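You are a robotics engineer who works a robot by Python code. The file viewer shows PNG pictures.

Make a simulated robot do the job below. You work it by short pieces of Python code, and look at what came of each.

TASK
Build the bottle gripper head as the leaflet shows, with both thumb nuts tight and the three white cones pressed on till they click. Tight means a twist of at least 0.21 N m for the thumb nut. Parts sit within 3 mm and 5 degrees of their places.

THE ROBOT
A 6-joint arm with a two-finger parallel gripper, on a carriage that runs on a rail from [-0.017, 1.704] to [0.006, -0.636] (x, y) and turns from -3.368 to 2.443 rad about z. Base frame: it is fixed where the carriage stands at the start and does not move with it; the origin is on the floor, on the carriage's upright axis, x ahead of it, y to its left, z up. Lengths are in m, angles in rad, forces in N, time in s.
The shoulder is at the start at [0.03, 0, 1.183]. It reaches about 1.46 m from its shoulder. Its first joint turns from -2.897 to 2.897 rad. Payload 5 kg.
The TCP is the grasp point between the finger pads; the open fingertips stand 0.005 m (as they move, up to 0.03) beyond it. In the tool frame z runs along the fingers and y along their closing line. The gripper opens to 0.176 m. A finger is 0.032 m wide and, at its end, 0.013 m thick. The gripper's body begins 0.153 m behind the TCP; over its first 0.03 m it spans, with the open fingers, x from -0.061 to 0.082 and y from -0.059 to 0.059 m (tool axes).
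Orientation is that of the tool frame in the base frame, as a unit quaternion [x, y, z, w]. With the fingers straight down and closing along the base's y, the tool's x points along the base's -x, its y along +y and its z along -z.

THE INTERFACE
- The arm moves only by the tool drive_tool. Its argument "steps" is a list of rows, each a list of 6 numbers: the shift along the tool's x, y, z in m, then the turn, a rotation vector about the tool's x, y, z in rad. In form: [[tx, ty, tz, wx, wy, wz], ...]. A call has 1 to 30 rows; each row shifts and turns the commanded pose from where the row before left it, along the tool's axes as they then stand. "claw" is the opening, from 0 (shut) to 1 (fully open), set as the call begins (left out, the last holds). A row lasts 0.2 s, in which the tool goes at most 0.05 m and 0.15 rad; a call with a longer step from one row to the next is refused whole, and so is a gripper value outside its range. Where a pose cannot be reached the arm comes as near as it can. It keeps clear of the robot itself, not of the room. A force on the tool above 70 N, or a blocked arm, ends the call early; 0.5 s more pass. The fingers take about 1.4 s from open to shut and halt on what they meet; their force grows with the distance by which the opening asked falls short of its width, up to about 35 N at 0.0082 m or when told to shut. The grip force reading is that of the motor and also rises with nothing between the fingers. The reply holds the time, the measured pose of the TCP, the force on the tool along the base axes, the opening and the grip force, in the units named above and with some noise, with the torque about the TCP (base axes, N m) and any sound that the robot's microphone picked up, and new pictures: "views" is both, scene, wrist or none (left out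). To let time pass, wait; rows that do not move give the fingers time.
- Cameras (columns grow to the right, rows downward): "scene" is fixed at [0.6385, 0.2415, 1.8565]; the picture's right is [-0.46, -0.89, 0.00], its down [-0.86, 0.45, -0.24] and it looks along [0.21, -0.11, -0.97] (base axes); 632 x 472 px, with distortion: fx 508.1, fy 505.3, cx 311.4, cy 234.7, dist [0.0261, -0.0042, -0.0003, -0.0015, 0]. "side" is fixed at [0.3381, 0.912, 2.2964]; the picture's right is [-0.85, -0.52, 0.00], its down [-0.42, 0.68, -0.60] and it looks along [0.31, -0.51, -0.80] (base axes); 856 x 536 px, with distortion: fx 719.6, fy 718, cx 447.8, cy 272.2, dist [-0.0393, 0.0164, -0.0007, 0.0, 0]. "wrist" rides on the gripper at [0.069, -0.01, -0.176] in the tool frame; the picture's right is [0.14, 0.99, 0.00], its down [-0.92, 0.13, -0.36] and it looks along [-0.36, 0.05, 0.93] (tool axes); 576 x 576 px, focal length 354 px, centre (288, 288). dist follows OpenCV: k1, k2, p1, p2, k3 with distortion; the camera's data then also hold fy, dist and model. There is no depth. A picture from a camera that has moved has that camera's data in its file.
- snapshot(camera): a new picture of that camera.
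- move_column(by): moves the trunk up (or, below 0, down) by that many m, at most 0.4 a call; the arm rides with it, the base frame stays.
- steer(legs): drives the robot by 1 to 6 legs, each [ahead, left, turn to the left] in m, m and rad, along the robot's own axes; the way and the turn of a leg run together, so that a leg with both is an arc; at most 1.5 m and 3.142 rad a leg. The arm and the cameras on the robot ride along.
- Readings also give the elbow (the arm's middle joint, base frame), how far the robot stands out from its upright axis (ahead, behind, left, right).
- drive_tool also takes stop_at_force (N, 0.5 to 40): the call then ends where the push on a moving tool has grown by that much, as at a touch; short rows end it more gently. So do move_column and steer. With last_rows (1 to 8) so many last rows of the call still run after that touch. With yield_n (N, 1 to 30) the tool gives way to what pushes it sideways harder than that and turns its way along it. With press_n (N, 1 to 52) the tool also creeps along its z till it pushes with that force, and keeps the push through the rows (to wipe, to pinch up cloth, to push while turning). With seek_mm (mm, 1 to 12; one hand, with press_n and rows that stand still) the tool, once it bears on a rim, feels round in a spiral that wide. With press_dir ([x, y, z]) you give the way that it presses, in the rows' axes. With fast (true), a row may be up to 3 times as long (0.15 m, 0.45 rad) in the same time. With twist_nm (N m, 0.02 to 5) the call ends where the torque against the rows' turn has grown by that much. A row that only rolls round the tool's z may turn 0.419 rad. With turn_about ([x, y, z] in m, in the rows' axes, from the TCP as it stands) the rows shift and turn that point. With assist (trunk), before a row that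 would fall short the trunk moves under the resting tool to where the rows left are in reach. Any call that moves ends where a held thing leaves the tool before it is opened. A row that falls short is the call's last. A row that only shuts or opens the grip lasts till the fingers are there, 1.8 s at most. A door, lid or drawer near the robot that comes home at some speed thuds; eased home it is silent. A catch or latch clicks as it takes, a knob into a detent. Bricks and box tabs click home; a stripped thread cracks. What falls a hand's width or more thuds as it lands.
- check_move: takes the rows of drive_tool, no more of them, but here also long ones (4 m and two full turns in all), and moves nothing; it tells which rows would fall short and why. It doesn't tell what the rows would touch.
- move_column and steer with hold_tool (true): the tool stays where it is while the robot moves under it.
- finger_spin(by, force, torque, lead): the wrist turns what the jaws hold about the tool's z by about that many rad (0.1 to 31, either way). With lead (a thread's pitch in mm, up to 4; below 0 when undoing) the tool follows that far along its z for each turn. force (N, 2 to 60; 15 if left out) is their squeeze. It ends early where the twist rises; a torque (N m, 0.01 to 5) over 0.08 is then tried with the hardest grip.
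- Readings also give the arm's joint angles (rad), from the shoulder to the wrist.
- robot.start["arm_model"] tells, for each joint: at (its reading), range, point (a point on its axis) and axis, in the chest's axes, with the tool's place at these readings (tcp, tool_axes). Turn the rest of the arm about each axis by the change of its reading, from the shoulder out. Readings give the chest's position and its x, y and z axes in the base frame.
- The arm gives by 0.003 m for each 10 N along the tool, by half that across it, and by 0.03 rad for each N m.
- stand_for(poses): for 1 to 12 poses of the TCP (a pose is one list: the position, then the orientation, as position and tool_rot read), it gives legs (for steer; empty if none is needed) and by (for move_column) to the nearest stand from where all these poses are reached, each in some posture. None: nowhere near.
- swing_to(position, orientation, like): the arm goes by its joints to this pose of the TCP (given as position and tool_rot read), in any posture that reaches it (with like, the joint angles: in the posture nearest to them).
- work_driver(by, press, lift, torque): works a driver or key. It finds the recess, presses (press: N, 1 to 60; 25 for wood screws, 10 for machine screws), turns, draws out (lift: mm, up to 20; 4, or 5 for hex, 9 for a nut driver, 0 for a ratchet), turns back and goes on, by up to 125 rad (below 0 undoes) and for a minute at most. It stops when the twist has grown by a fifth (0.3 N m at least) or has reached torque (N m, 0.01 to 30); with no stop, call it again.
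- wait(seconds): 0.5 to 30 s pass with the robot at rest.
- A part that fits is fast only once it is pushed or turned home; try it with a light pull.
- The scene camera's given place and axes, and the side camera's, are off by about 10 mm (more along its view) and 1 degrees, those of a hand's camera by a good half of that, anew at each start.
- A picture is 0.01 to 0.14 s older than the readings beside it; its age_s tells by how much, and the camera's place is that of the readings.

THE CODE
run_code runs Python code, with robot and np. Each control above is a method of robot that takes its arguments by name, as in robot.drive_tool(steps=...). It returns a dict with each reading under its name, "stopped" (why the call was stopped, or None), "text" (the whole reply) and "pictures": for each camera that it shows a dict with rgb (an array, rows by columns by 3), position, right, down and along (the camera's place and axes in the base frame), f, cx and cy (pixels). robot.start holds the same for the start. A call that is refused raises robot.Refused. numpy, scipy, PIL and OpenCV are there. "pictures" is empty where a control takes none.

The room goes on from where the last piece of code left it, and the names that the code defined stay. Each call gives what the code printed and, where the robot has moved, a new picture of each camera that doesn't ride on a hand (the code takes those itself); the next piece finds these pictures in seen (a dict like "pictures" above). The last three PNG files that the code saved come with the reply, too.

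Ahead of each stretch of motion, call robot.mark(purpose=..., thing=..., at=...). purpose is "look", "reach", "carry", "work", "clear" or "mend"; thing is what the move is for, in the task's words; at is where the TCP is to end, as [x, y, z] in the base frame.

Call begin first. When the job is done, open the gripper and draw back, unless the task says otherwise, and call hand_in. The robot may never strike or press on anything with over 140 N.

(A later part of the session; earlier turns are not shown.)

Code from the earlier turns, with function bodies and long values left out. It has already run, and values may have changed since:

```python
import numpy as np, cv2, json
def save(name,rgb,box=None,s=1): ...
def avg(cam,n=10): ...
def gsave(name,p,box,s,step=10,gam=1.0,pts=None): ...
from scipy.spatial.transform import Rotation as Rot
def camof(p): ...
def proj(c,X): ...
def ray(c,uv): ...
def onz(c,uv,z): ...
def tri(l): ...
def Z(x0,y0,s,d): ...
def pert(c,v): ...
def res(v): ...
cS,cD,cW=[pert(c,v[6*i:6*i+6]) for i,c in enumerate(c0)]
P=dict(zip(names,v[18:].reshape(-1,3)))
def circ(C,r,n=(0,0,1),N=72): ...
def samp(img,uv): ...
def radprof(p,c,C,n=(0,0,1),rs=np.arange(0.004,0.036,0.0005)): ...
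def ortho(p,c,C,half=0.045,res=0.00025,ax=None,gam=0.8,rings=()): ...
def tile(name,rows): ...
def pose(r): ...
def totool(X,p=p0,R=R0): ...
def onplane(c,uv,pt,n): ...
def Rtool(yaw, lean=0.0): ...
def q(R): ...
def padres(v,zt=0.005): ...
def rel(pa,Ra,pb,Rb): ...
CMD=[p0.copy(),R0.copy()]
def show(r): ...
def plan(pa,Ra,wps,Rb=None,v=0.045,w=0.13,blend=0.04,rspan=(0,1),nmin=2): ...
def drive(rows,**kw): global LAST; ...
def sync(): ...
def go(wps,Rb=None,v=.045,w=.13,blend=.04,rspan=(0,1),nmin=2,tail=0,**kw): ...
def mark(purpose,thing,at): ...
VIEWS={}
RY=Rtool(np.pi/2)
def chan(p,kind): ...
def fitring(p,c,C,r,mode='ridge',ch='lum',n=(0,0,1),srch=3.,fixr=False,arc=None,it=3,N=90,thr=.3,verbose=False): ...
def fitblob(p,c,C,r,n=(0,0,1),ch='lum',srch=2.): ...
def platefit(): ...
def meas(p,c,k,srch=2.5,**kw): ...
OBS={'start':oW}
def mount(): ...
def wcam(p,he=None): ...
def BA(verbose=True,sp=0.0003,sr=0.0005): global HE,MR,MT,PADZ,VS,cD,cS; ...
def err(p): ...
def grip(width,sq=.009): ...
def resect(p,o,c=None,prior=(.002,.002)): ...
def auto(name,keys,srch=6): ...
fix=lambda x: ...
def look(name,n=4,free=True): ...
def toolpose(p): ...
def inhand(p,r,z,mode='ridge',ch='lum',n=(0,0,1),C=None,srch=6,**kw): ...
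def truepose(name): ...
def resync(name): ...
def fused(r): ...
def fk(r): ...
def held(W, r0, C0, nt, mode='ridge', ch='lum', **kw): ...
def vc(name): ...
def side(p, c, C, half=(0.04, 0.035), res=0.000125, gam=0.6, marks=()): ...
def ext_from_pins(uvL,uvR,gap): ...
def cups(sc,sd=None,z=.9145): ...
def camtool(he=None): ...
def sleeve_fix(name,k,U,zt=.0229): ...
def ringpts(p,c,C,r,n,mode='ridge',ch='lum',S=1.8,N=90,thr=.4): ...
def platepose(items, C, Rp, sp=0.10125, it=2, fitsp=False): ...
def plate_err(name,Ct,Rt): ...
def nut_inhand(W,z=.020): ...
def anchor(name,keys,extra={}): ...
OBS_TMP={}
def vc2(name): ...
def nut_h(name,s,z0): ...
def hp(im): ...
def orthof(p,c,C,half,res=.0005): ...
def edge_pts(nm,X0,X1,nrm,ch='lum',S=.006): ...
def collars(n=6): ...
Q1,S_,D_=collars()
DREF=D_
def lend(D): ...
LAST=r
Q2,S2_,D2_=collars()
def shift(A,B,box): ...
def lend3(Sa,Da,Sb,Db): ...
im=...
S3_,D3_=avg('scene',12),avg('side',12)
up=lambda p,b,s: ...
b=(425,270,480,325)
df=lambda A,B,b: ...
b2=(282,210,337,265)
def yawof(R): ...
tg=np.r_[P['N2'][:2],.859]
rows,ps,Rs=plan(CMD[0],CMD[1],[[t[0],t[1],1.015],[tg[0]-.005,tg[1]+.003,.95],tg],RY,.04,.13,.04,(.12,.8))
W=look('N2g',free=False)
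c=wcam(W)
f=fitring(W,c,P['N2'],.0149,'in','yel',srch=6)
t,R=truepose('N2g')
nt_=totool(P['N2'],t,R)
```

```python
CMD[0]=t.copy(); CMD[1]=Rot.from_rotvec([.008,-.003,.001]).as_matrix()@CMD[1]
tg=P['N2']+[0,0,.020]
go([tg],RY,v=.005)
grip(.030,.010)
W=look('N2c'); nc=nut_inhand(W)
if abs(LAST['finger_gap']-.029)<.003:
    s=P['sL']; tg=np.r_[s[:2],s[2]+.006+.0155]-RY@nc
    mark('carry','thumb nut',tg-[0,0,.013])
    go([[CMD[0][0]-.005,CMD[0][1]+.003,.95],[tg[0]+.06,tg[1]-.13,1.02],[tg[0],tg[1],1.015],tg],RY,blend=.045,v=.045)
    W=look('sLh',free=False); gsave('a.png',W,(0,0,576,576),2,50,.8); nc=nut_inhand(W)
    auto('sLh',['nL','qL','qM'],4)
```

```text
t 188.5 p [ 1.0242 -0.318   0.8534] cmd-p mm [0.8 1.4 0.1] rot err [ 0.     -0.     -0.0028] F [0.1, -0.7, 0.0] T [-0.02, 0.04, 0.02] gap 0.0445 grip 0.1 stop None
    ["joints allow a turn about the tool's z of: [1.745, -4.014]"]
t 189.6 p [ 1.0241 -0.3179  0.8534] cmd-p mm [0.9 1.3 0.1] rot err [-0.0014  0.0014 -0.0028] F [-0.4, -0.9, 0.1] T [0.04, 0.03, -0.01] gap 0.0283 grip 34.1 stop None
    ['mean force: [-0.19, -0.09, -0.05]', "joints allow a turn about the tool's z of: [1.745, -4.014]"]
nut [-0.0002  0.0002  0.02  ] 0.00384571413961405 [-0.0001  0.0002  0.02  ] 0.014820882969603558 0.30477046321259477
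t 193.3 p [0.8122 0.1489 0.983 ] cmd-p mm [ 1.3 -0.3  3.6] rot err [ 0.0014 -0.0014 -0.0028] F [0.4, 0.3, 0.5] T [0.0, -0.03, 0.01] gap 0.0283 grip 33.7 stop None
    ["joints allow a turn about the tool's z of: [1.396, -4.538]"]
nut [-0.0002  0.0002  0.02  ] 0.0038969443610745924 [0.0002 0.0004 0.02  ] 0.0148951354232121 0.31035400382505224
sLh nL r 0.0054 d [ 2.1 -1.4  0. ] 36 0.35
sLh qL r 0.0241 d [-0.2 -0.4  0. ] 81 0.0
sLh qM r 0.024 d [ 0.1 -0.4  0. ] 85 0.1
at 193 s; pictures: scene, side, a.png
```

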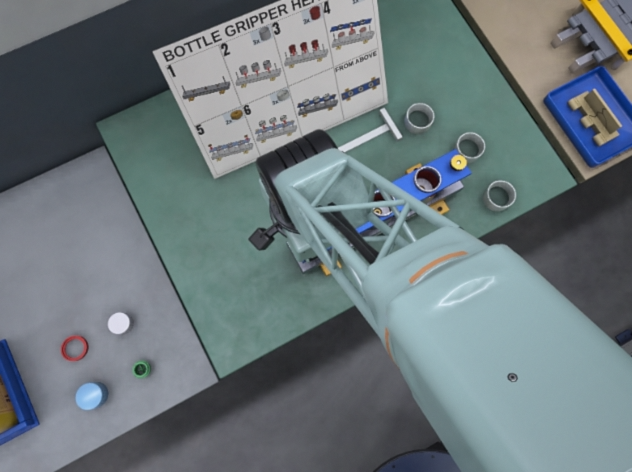

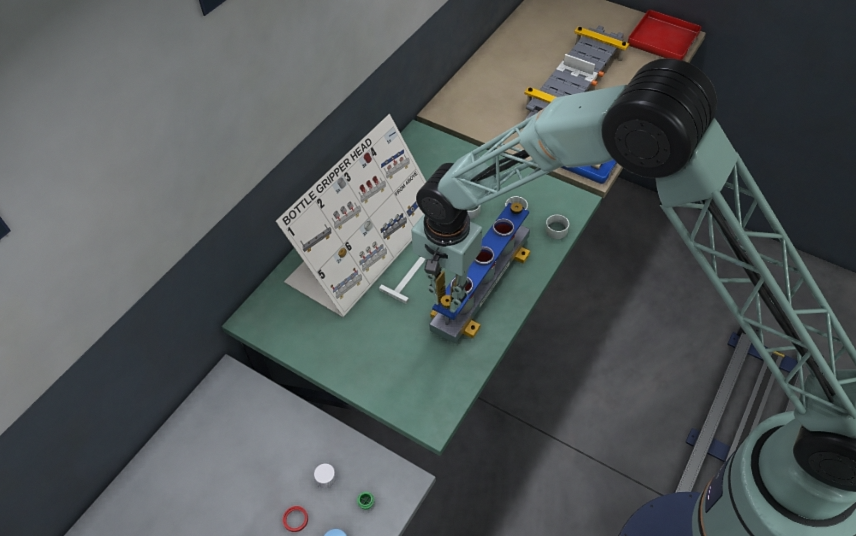

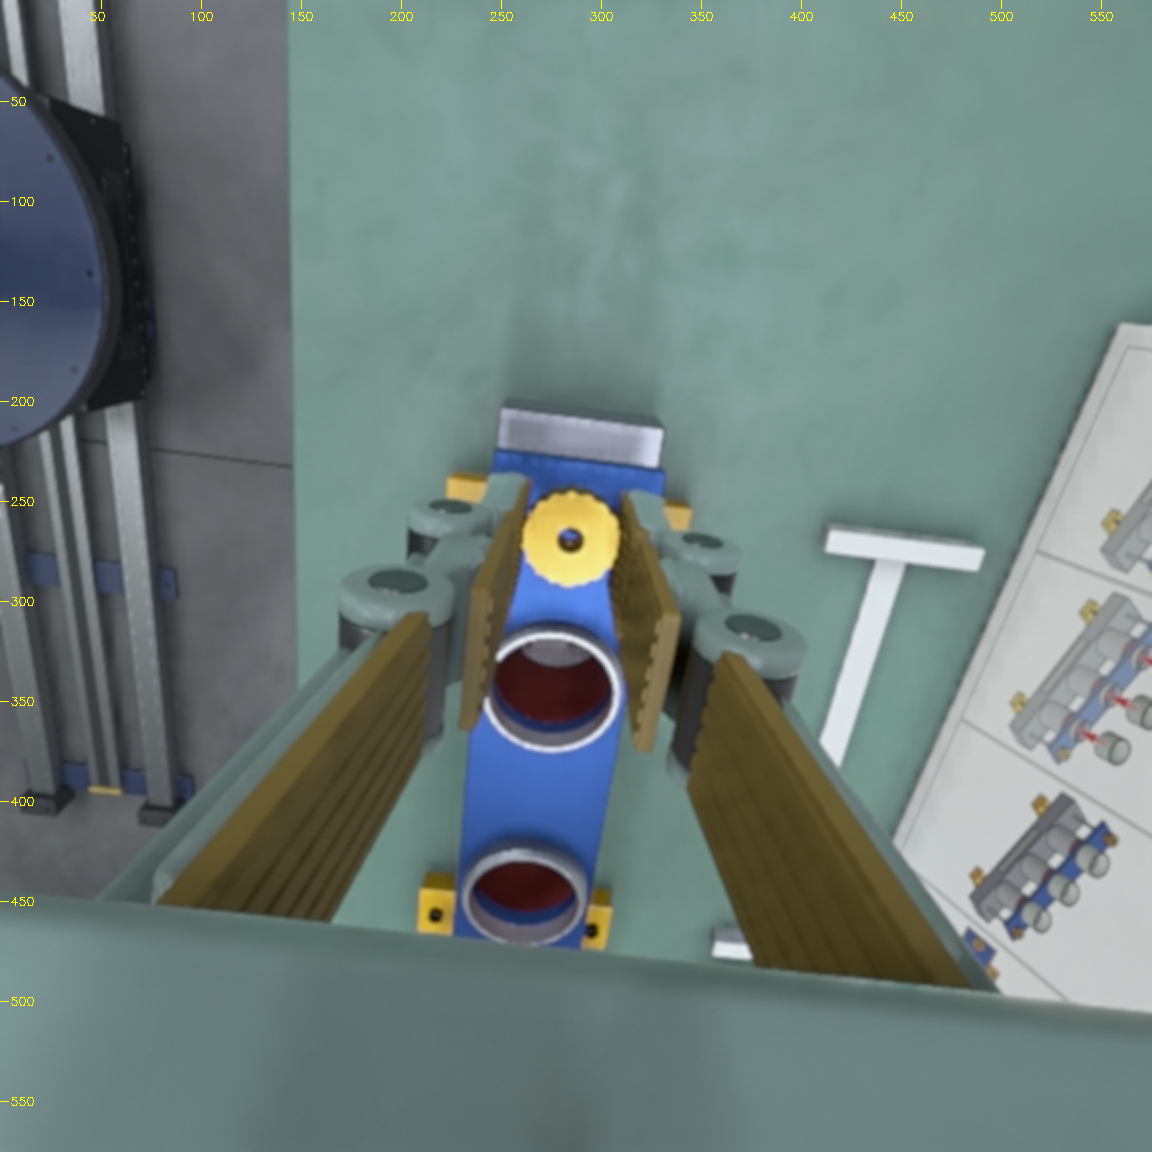

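```python
gsave('b.png',W,(235,190,345,300),9,10,.7)
OBS['sLh'].pop('nL',None); OBS['sLh'].update(Z(0,0,2,dict(fNR=(435,915),fFR=(591,931),bNL=(501,408),bFL=(663,428),lBL=(1120,322))))
sv=(P['qL'].copy(),P['qM'].copy()); P['qL']=P['qL']+[-.0002,0,.001]; P['qM']=P['qM']+[0,0,.0005]
c,s=resect(W,OBS['sLh'],prior=(.001,.0012)); print(list(OBS['sLh']),s.fun.round(1))
t,R=truepose('sLh'); P['qL'],P['qM']=sv; OBS_TMP['sLh']=OBS.pop('sLh')
nb=t+R@(nc+[0,0,.015]); d=P['sL']-nb; print(t,nb,d,proj(c,P['sL']),Rot.from_matrix(R@RY.T).as_rotvec())
assert np.abs(d[:2]).max()<.003
CMD[0]=t.copy(); x,y=t[:2]+d[:2]
go([[x,y,t[2]-.001],[x,y,.970]],v=.003,blend=.001,stop_at_force=4)
W=look('sLd',free=False); gsave('a.png',W,(220,210,350,320),7,10,.8); nut_inhand(W,.02)
t,R=anchor('sLd',['qL','qM']); print(t,'nut top',t+R@nc)
```

```text
['qL', 'qM', 'fNR', 'fFR', 'bNL', 'bFL', 'lBL'] [-0.2 -1.2 -0.1 -1.   0.2  1.8  0.2  0.  -1.7 -0.5  1.1  3.1  0.2  0.7  0.1 -0.4 -0.7 -1.4 -0.5 -0.8]
[0.8122 0.1487 0.9832] [0.8124 0.1484 0.9482] [ 0.0013 -0.0001 -0.0032] [[287.0595 261.3404]] [-0.0035 -0.0008  0.0014]
t 195.2 p [0.8137 0.1492 0.9723] cmd-p mm [-0.2 -0.5 -2.3] rot err [ 0.0014 -0.0014 -0.    ] F [-0.5, 0.0, 0.3] T [0.02, -0.01, -0.01] gap 0.0283 grip 33.5 stop stopped in row 7: the force on the tool changed by as much as was asked; the commanded pose now lies on the row's line, as far along as the tool got
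    ["joints allow a turn about the tool's z of: [1.396, -4.538]", "stopped in row 7: the force on the tool changed by as much as was asked; the commanded pose now lies on the row's line, as far along as the tool got"]
nut [0.     0.0001 0.02  ] 0.004185225753019155 [-0.      0.0003  0.02  ] 0.014833649825724165 0.2926697389040934
sLd qL r 0.0241 d [-0.3 -0.3  0. ] 76 0.01
sLd qM r 0.0241 d [-0.1 -0.6  0. ] 57 0.1
[0.8141 0.1491 0.9724] nut top [0.8143 0.1489 0.9524]
at 195 s; pictures: scene, side, b.png, a.png
```

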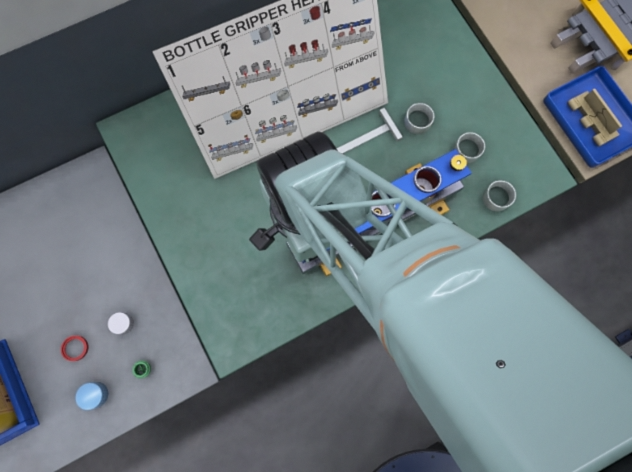

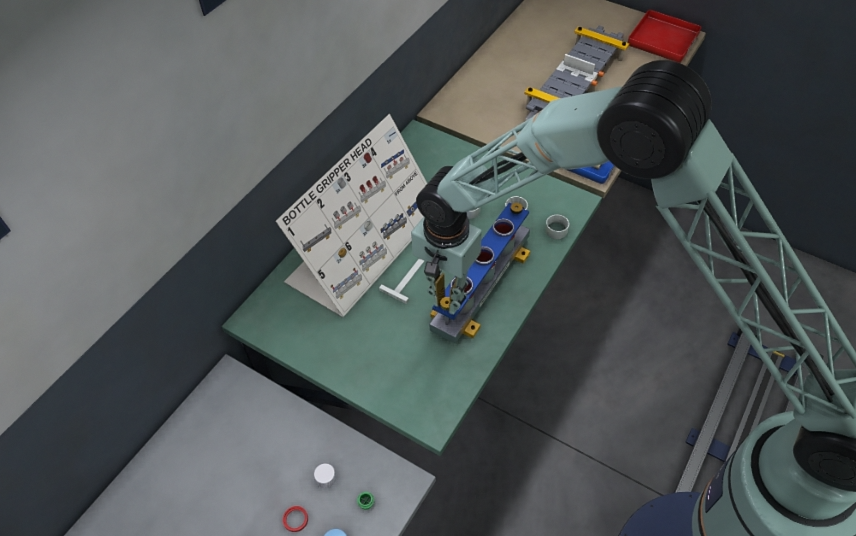

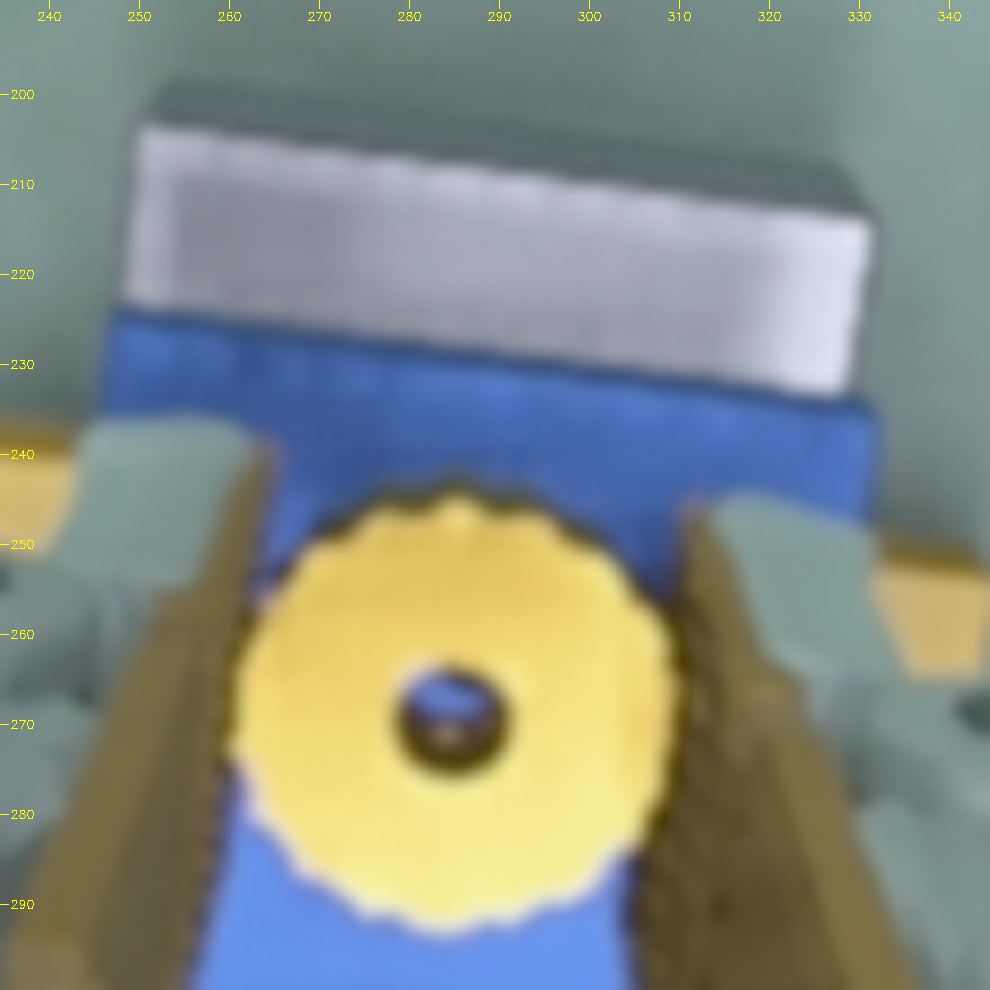

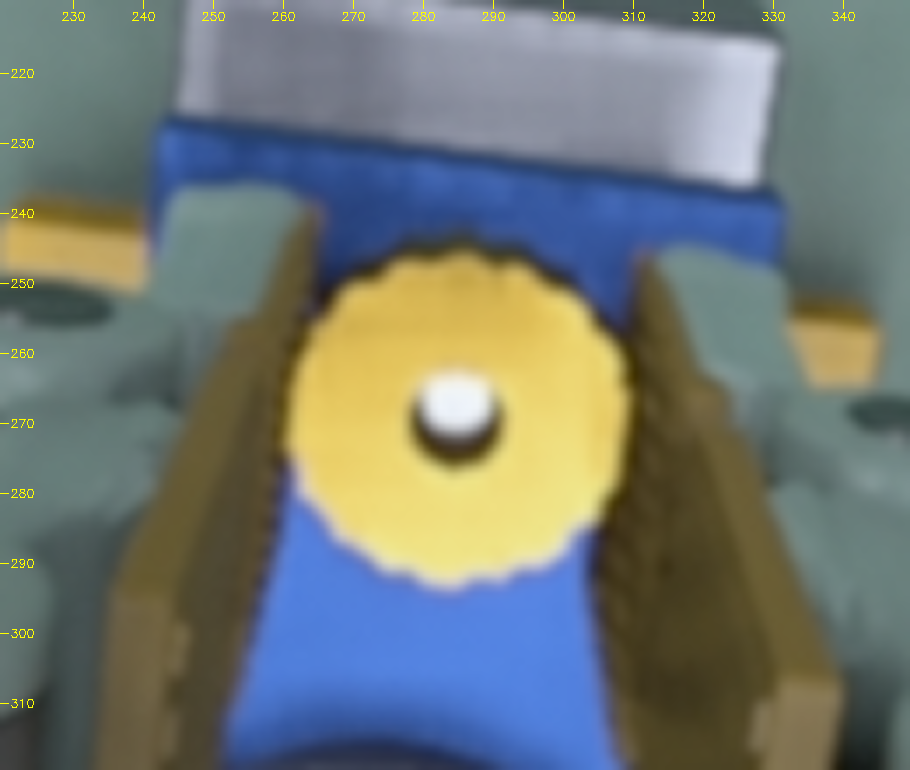

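```python
mark('work','thumb nut',[t[0],t[1],t[2]-.006])
r=robot.finger_spin(by=31,force=15,torque=.3,lead=1.25); LAST=r; print(r['text'])
W=look('sL1',free=False); gsave('a.png',W,(0,0,576,576),2,50,.8)
```

```text
time_s: 260.7
position: [0.8133, 0.1501, 0.9685]
tool_rot: [0.967, 0.253, -0.003, -0.003]
ft_force: [-0.4, -0.5, -0.2]
mean force: [-0.1, -0.05, 0.02]
ft_torque: [0.02, 0.02, 0.06]
finger_gap: 0.0424
finger_force: 0.0
joint angles: [0.014, 0.717, 0.0, 1.754, 0.009, 0.679, 2.608]
elbow: [0.4867, 0.1541, 1.6449]
trunk travel left (down, up): [-0.15, 0.2]
robot x, y, heading: [-0.0014, 0.1611, -0.003]
stands out: [0.894, 0.247, 1.775, 1.028]
chest position: [-0.0011, 0.1598, 1.1826]
chest axes: [[1.0, -0.0007, 0.0], [0.0007, 1.0, 0.0], [0.0, 0.0, 1.0]]
fingers rolled: 19.897
strokes: 7
at 261 s; pictures: scene, side, a.png
```

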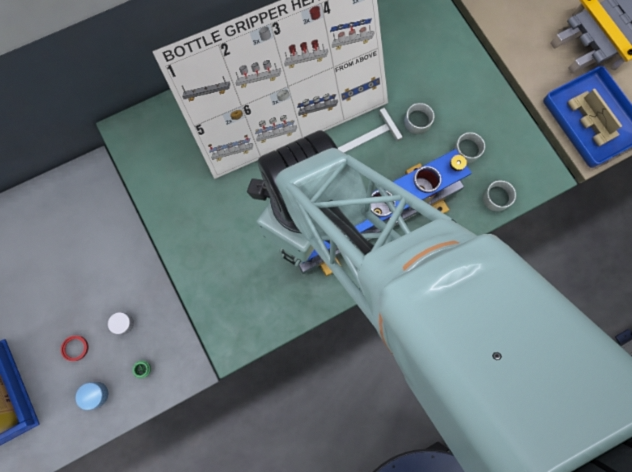

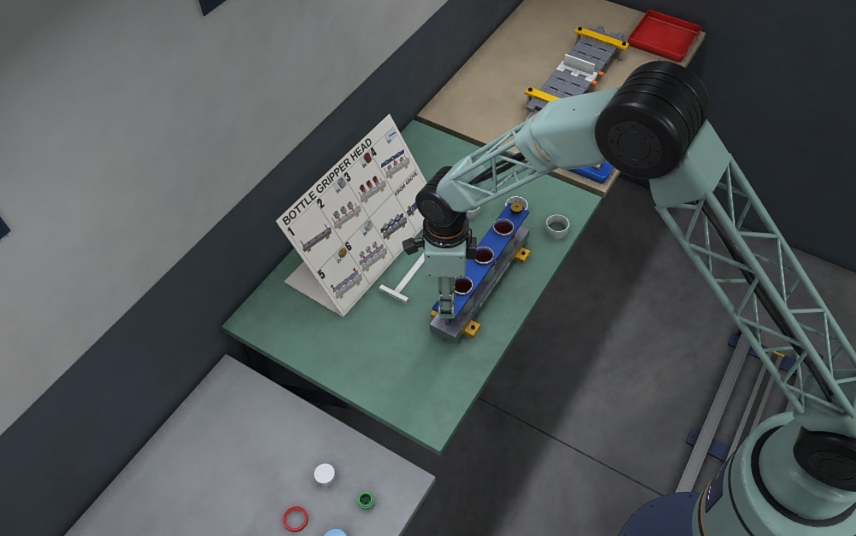

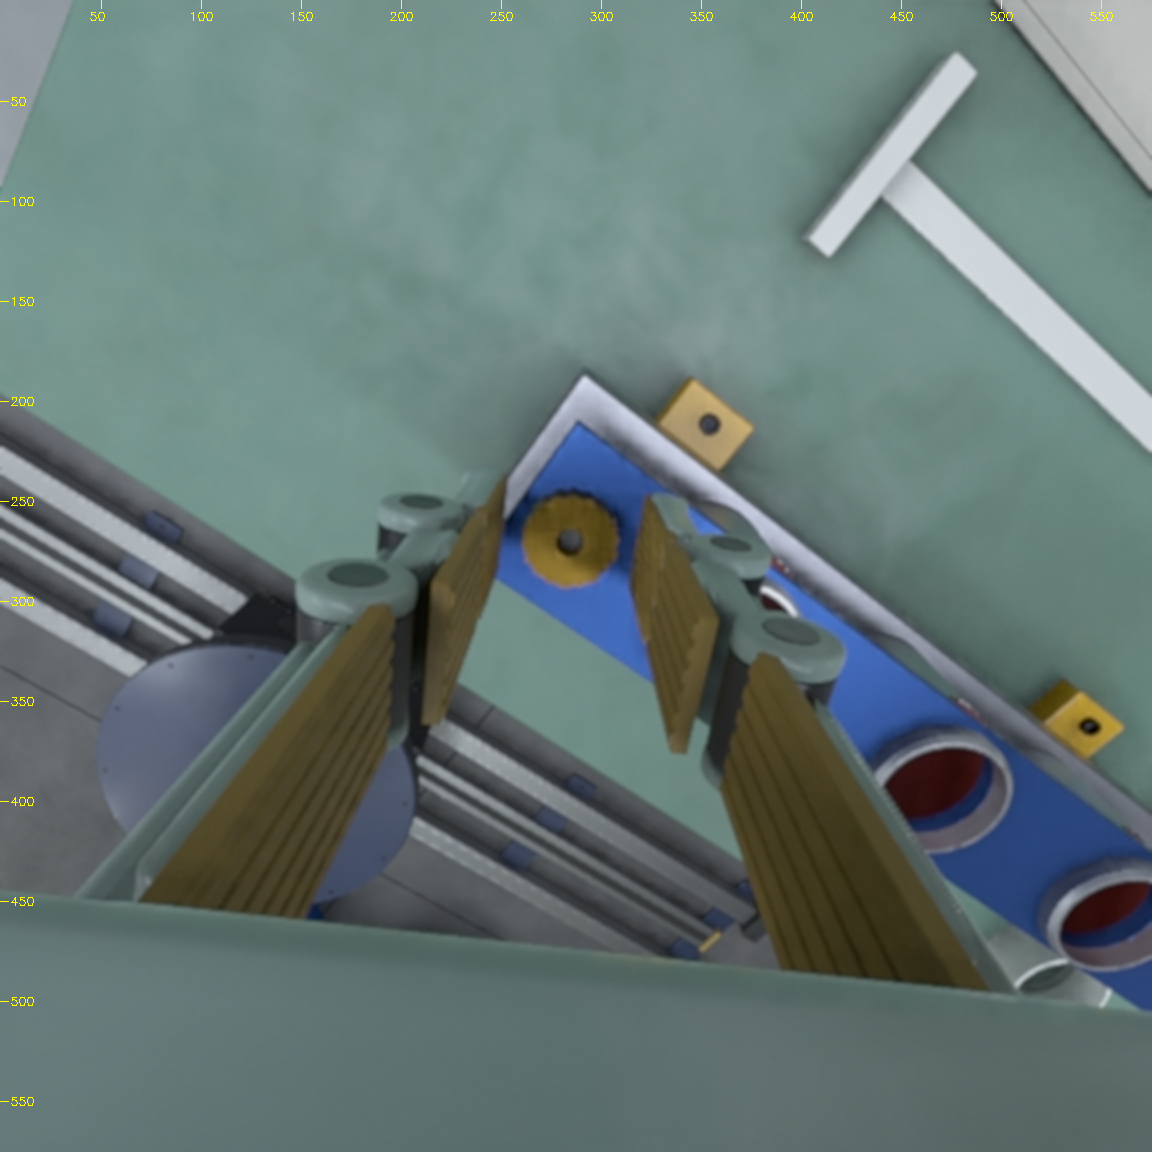

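```python
r=robot.finger_spin(by=14,force=15,torque=.3,lead=1.25); LAST=r; print(r['text'])
W=look('sL2',free=False); gsave('a.png',W,(0,0,576,576),2,50,.8)
```

```text
time_s: 302.9
position: [0.8125, 0.1492, 0.9672]
tool_rot: [0.159, 0.987, 0.0, -0.002]
ft_force: [-0.2, 0.7, -1.3]
mean force: [-0.1, -0.09, -0.2]
ft_torque: [-0.02, 0.0, 0.01]
finger_gap: 0.0424
finger_force: 0.1
joint angles: [0.014, 0.717, 0.0, 1.761, 0.005, 0.665, 0.302]
elbow: [0.4892, 0.1532, 1.6416]
trunk travel left (down, up): [-0.15, 0.2]
robot x, y, heading: [-0.0014, 0.1611, -0.003]
stands out: [0.879, 0.247, 1.775, 1.028]
chest position: [-0.0011, 0.1598, 1.1826]
chest axes: [[1.0, -0.0007, 0.0], [0.0007, 1.0, 0.0], [0.0, 0.0, 1.0]]
fingers rolled: 3.979
strokes: 5
stopped: the twist at the wrist rose to the torque asked for
at 303 s; pictures: scene, side, a.png
```

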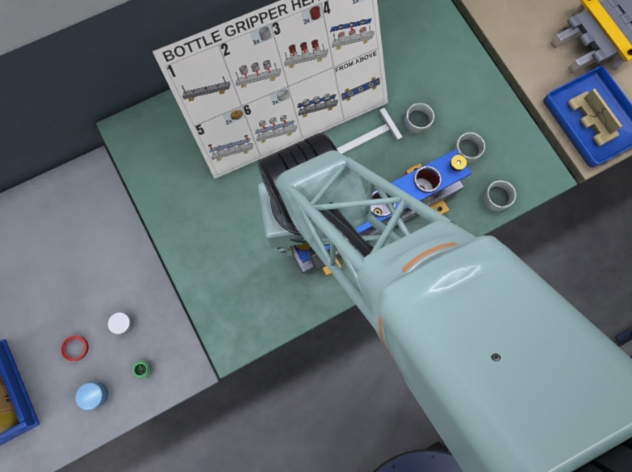

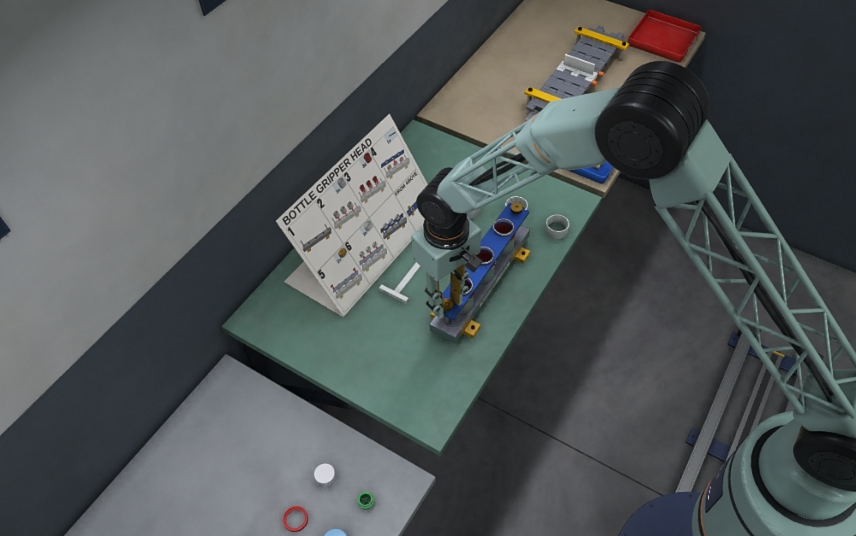

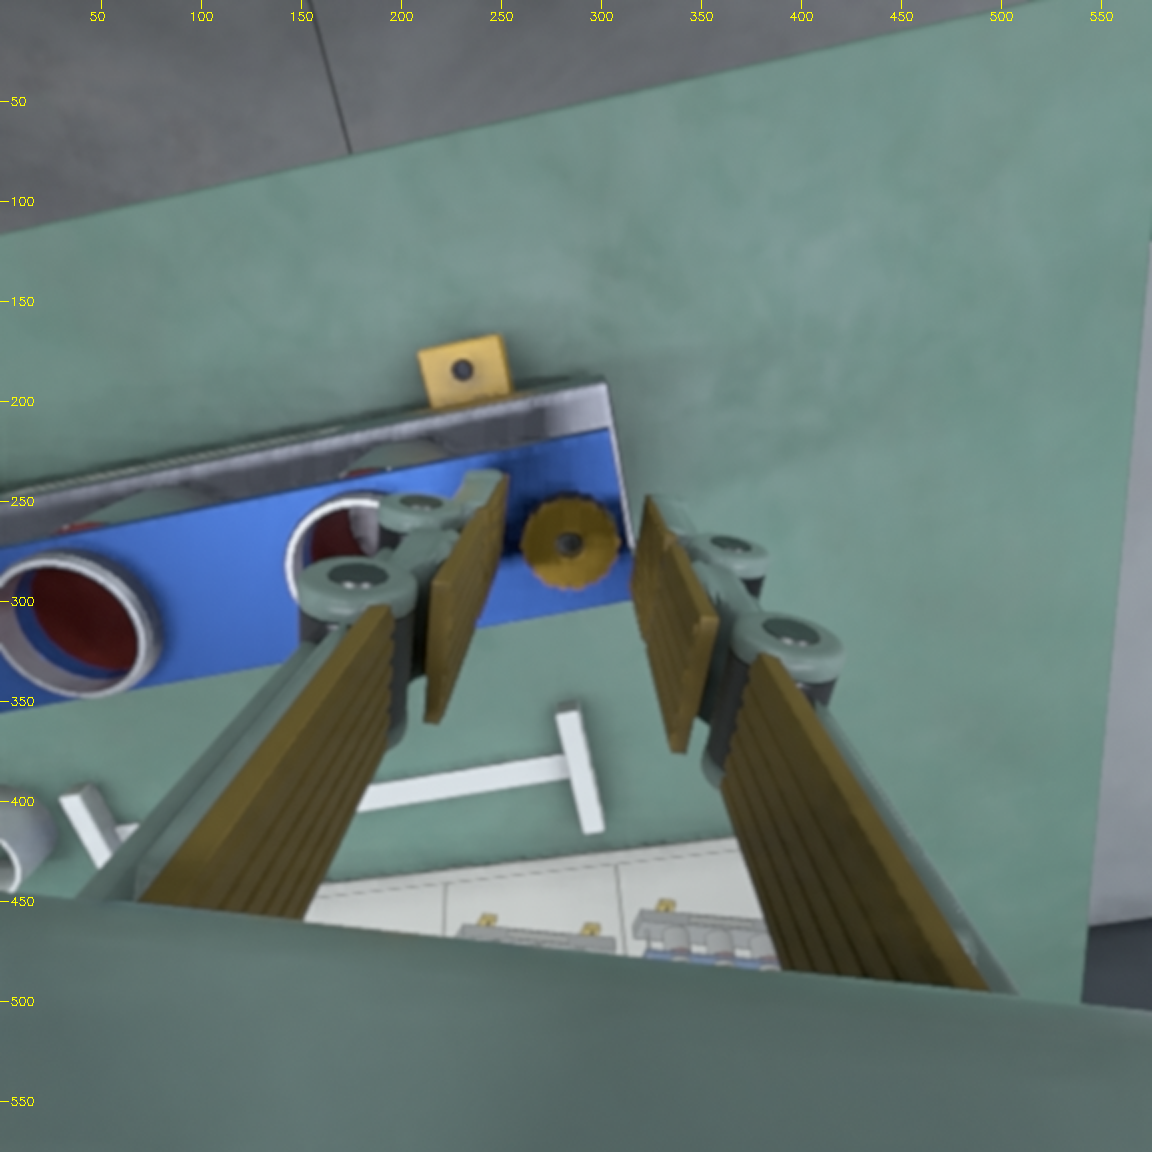

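```python
t,R=anchor('sL2',['qM'],Z(0,0,2,dict(bNL=(606,383)))); print(t)
try: nut_h('sL2',P['sL'],.946)
except Exception as e: print(e)
t=.5*t+.5*fused(LAST)
CMD[0]=t.copy(); CMD[1]=Rtool(yawof(R)); print(np.degrees(yawof(R)),Rot.from_matrix(R@CMD[1].T).as_rotvec())
R110=Rtool(np.radians(110))
tg=np.r_[P['sR'][:2],.982]
mark('reach','thumb nut',[tg[0],tg[1],.966])
go([[t[0],t[1],1.012],[tg[0],tg[1],1.012],tg],R110,blend=.035,rspan=(.15,.85),claw=.255)
W=look('sR3',free=False); gsave('a.png',W,(0,0,576,576),2,50,.8)
t,R=anchor('sR3',['nR','qR','K1']); print(t,Rot.from_matrix(R@CMD[1].T).as_rotvec(),totool(P['sR'],t,R),inhand(W,.0149,t[2]-.946,'in','yel'))
```

```text
sL2 qM r 0.024 d [1.2 0.1 0. ] 71 0.08
[0.8128 0.1487 0.9671]
sL2 stud [0.8148 0.148  0.9451] 0.003003124085981706 nut r 0.01483808011807364 nut top [0.8149 0.1484 0.9442] above stud mm -0.86
161.59792987295864 [ 0.0021  0.0024 -0.    ]
t 305.7 p [ 0.8194 -0.1885  0.9793] cmd-p mm [-2.   0.7  2.7] rot err [-0.0067 -0.0026  0.0053] F [-0.4, -0.4, -0.4] T [-0.01, -0.01, 0.02] gap 0.0453 grip 0.0 stop None
    ["joints allow a turn about the tool's z of: [2.094, -3.665]"]
sR3 nR r 0.0034 d [ 0.7 -0.1  0. ] 90 0.01
sR3 qR r 0.0241 d [ 0.8 -0.1  0. ] 90 0.1
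sR3 K1 r 0.0285 d [ 0.5 -0.2  0. ] 47 0.02
[ 0.8181 -0.1885  0.9801] [ 0.0088  0.0025 -0.0059] [ 0.0006 -0.0005  0.0346] {'C': array([ 0.0004, -0.0005,  0.0341]), 'r': np.float64(0.01510928529821342), 'uv': array([284.0867, 261.8604]), 'n': 90, 'mad': 0.2878800611587298}
at 306 s; pictures: scene, side, a.png
```

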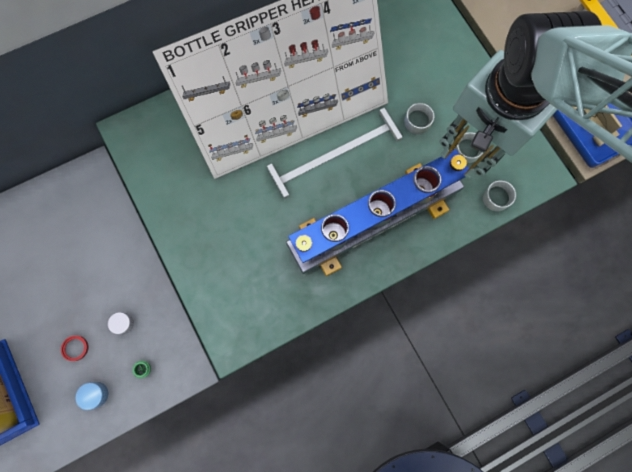

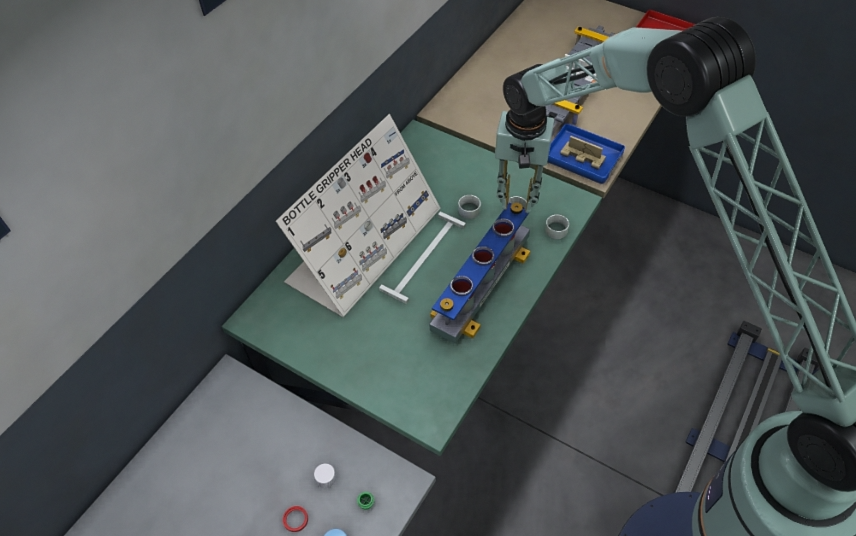

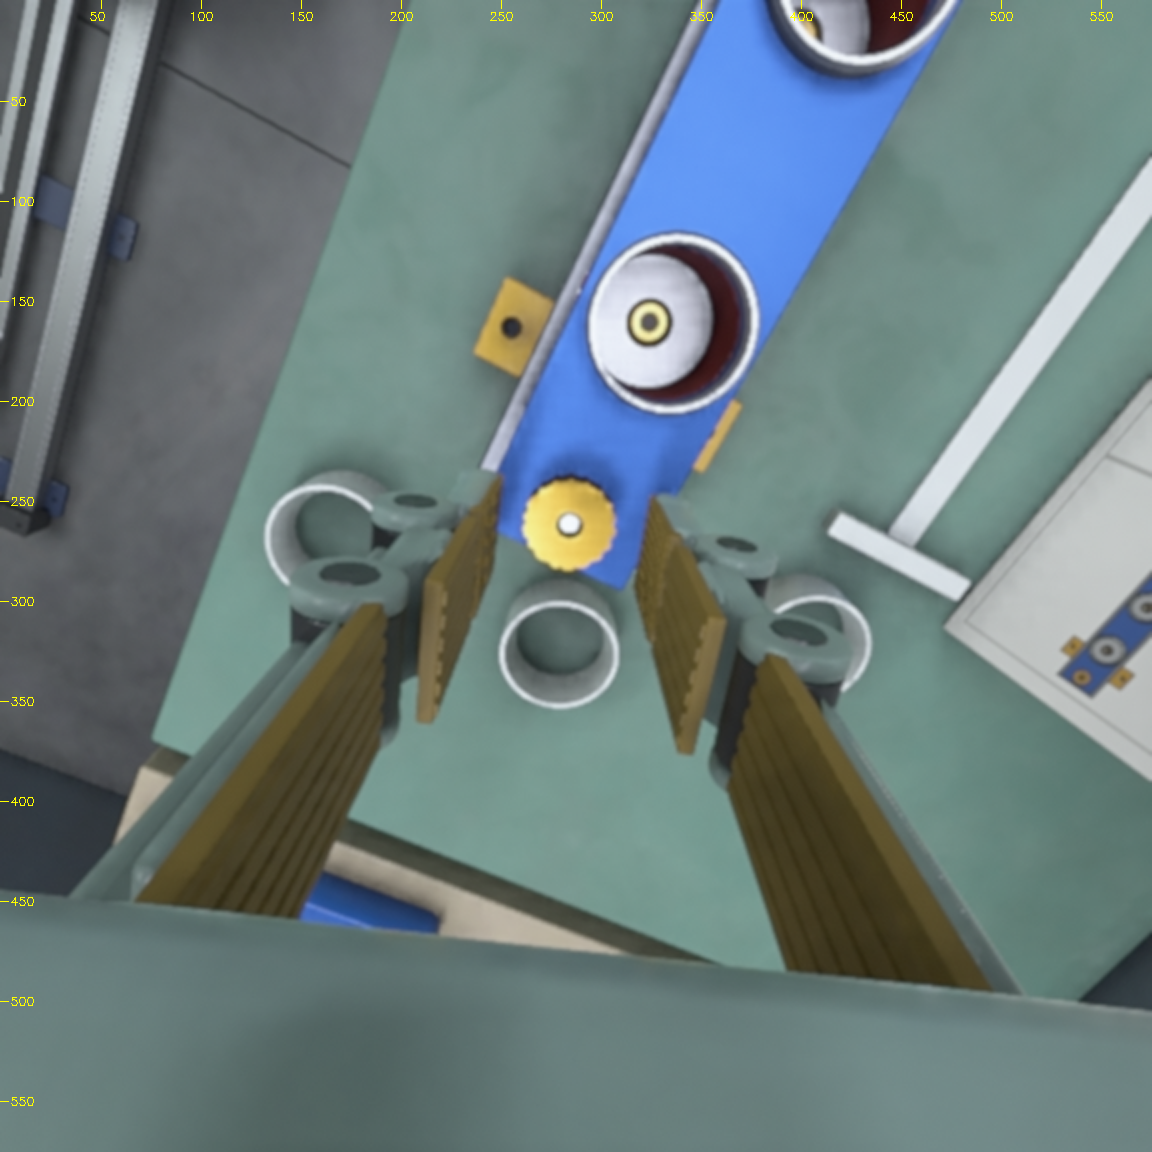

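```python
S4_,D4_=avg('scene',6),avg('side',6); 
try: print('L end vs flat',lend3(S_,DREF,S4_,D4_))
except Exception as e: print(e)
CMD[0]=t.copy(); CMD[1]=Rot.from_rotvec([.007,.002,-.004]).as_matrix()@CMD[1]
tg=np.r_[P['sR'][:2]+[-.0001,0],.9665]
go([tg],R110,v=.006)
mark('work','thumb nut',tg)
r=robot.finger_spin(by=6,force=15,torque=.3,lead=1.25); LAST=r; print(r['text'])
W=look('sR4',free=False); gsave('a.png',W,(0,0,576,576),2,50,.8)
S5_,D5_=avg('scene',6),avg('side',6); print('L end vs before',lend3(S4_,D4_,S5_,D5_))
```

```text
L end vs flat [ 0.4575  0.4903 -1.6483]
t 306.7 p [ 0.8169 -0.1878  0.9686] cmd-p mm [ 0.4  0.  -2.1] rot err [ 0.001  -0.0056 -0.0019] F [0.6, 0.5, 0.8] T [0.01, 0.04, 0.01] gap 0.0453 grip 0.0 stop None
    ["joints allow a turn about the tool's z of: [2.094, -3.84]"]
time_s: 316.5
position: [0.8165, -0.1871, 0.9687]
tool_rot: [0.58, 0.814, -0.001, 0.004]
ft_force: [-0.6, -0.7, -0.3]
mean force: [-0.18, 0.09, -0.26]
ft_torque: [-0.02, 0.01, 0.01]
finger_gap: 0.0428
finger_force: 0.0
joint angles: [0.412, 0.799, 0.0, 1.562, -0.007, 0.773, 0.831]
elbow: [0.4841, -0.0383, 1.5994]
trunk travel left (down, up): [-0.15, 0.2]
robot x, y, heading: [-0.0014, 0.1611, -0.003]
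stands out: [0.888, 0.247, 1.775, 1.028]
chest position: [-0.0011, 0.1598, 1.1826]
chest axes: [[1.0, -0.0007, 0.0], [0.0007, 1.0, 0.0], [0.0, 0.0, 1.0]]
fingers rolled: 0.017
strokes: 2
stopped: the twist at the wrist rose to the torque asked for
L end vs before [ 0.0069 -0.0076 -0.025 ]
at 317 s; pictures: scene, side, a.png
```

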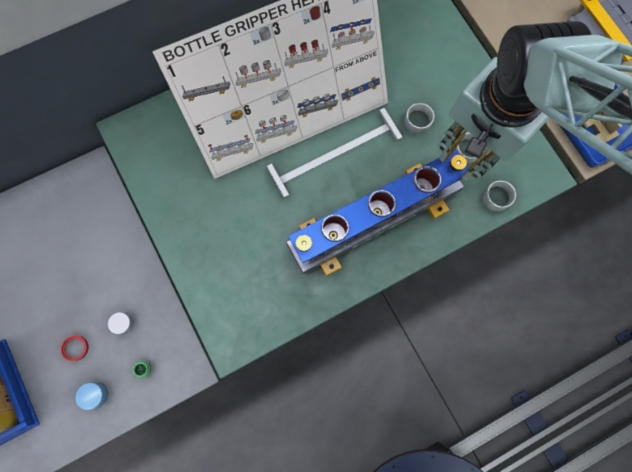

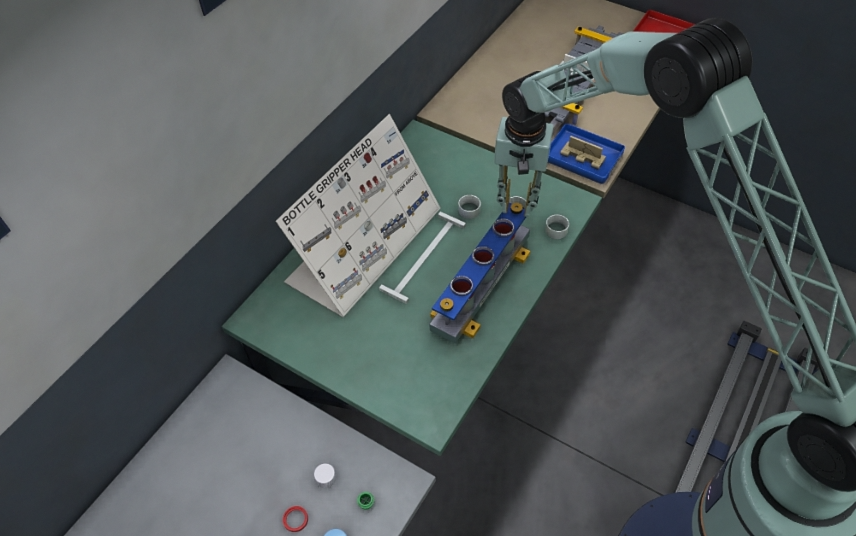

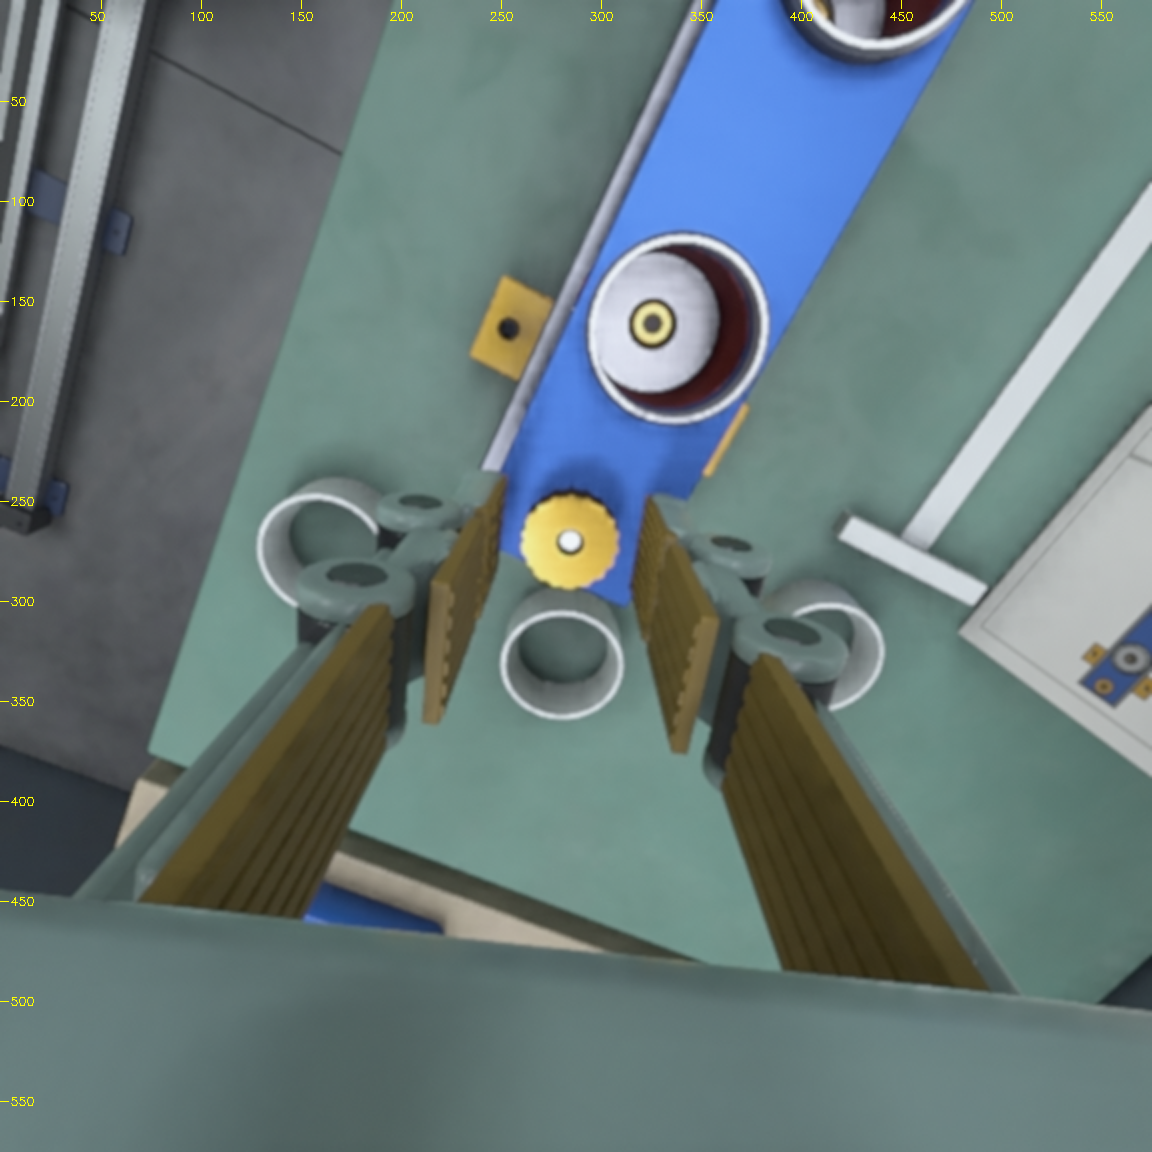

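```python
t,R=anchor('sR4',['nR','qR','K1','K2']); print(t,Rot.from_matrix(R@Rtool(yawof(R)).T).as_rotvec())
CMD[0]=t.copy(); CMD[1]=Rot.from_rotvec(.6*Rot.from_matrix(R@Rtool(yawof(R)).T).as_rotvec()).as_matrix()@Rtool(yawof(R))
tg=np.r_[P['K2'][:2],.860]
mark('reach','white cone',tg)
go([[t[0],t[1],1.005],[tg[0],tg[1],.975],tg],RY,blend=.035,v=.04,rspan=(.15,.7),claw=.46)
W=look('K2g',free=False); gsave('a.png',W,(0,0,576,576),2,50,.8)
t,R=anchor('K2g',['K2','K1','K3']); print(t,totool(P['K2'],t,R),Rot.from_matrix(R@RY.T).as_rotvec())
c=vc2('K2g')
for k in ['K1','K3']:
    a,d=side(None,c,P[k])
    for z in [.818]:
        f=fitring(W,c,np.r_[P[k][:2],z],.028,'in','lum',srch=4,arc=lambda e:e@d>.008); print(k,None if f is None else (f['C']-P[k],f['r'],f['mad']))
```

```text
sR4 nR r 0.0034 d [ 0.5 -0.6  0. ] 90 0.01
sR4 qR r 0.0242 d [ 0.6 -0.6  0. ] 90 0.1
sR4 K1 r 0.0286 d [ 1.2 -1.1  0. ] 51 0.01
sR4 K2 r 0.0287 d [ 0.6 -1.4  0. ] 90 0.01
[ 0.8169 -0.1868  0.9677] [-0.0067 -0.0029  0.    ]
t 318.6 p [ 0.8575 -0.2794  0.8598] cmd-p mm [0.2 2.  0.2] rot err [ 0.0057 -0.0028 -0.    ] F [-0.3, 0.2, 0.8] T [0.01, -0.04, -0.03] gap 0.0807 grip 0.0 stop None
    ["joints allow a turn about the tool's z of: [1.92, -4.014]"]
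K2g K2 r 0.0287 d [-0.2 -0.9  0. ] 90 0.11
K2g K1 r 0.0288 d [ 0.3 -0.3  0. ] 90 0.29
K2g K3 r 0.0287 d [-0.5 -1.   0. ] 81 0.2
[ 0.8576 -0.2782  0.8595] [0.0008 0.0001 0.0114] [-0.0055  0.0025 -0.0006]
K1 (array([ 0.005 , -0.0006, -0.0301]), np.float64(0.031246205220025282), 0.6644465039601246)
K3 (array([ 0.0001,  0.0019, -0.03  ]), np.float64(0.027563879355507963), 0.2135731750676586)
at 319 s; pictures: scene, side, a.png
```

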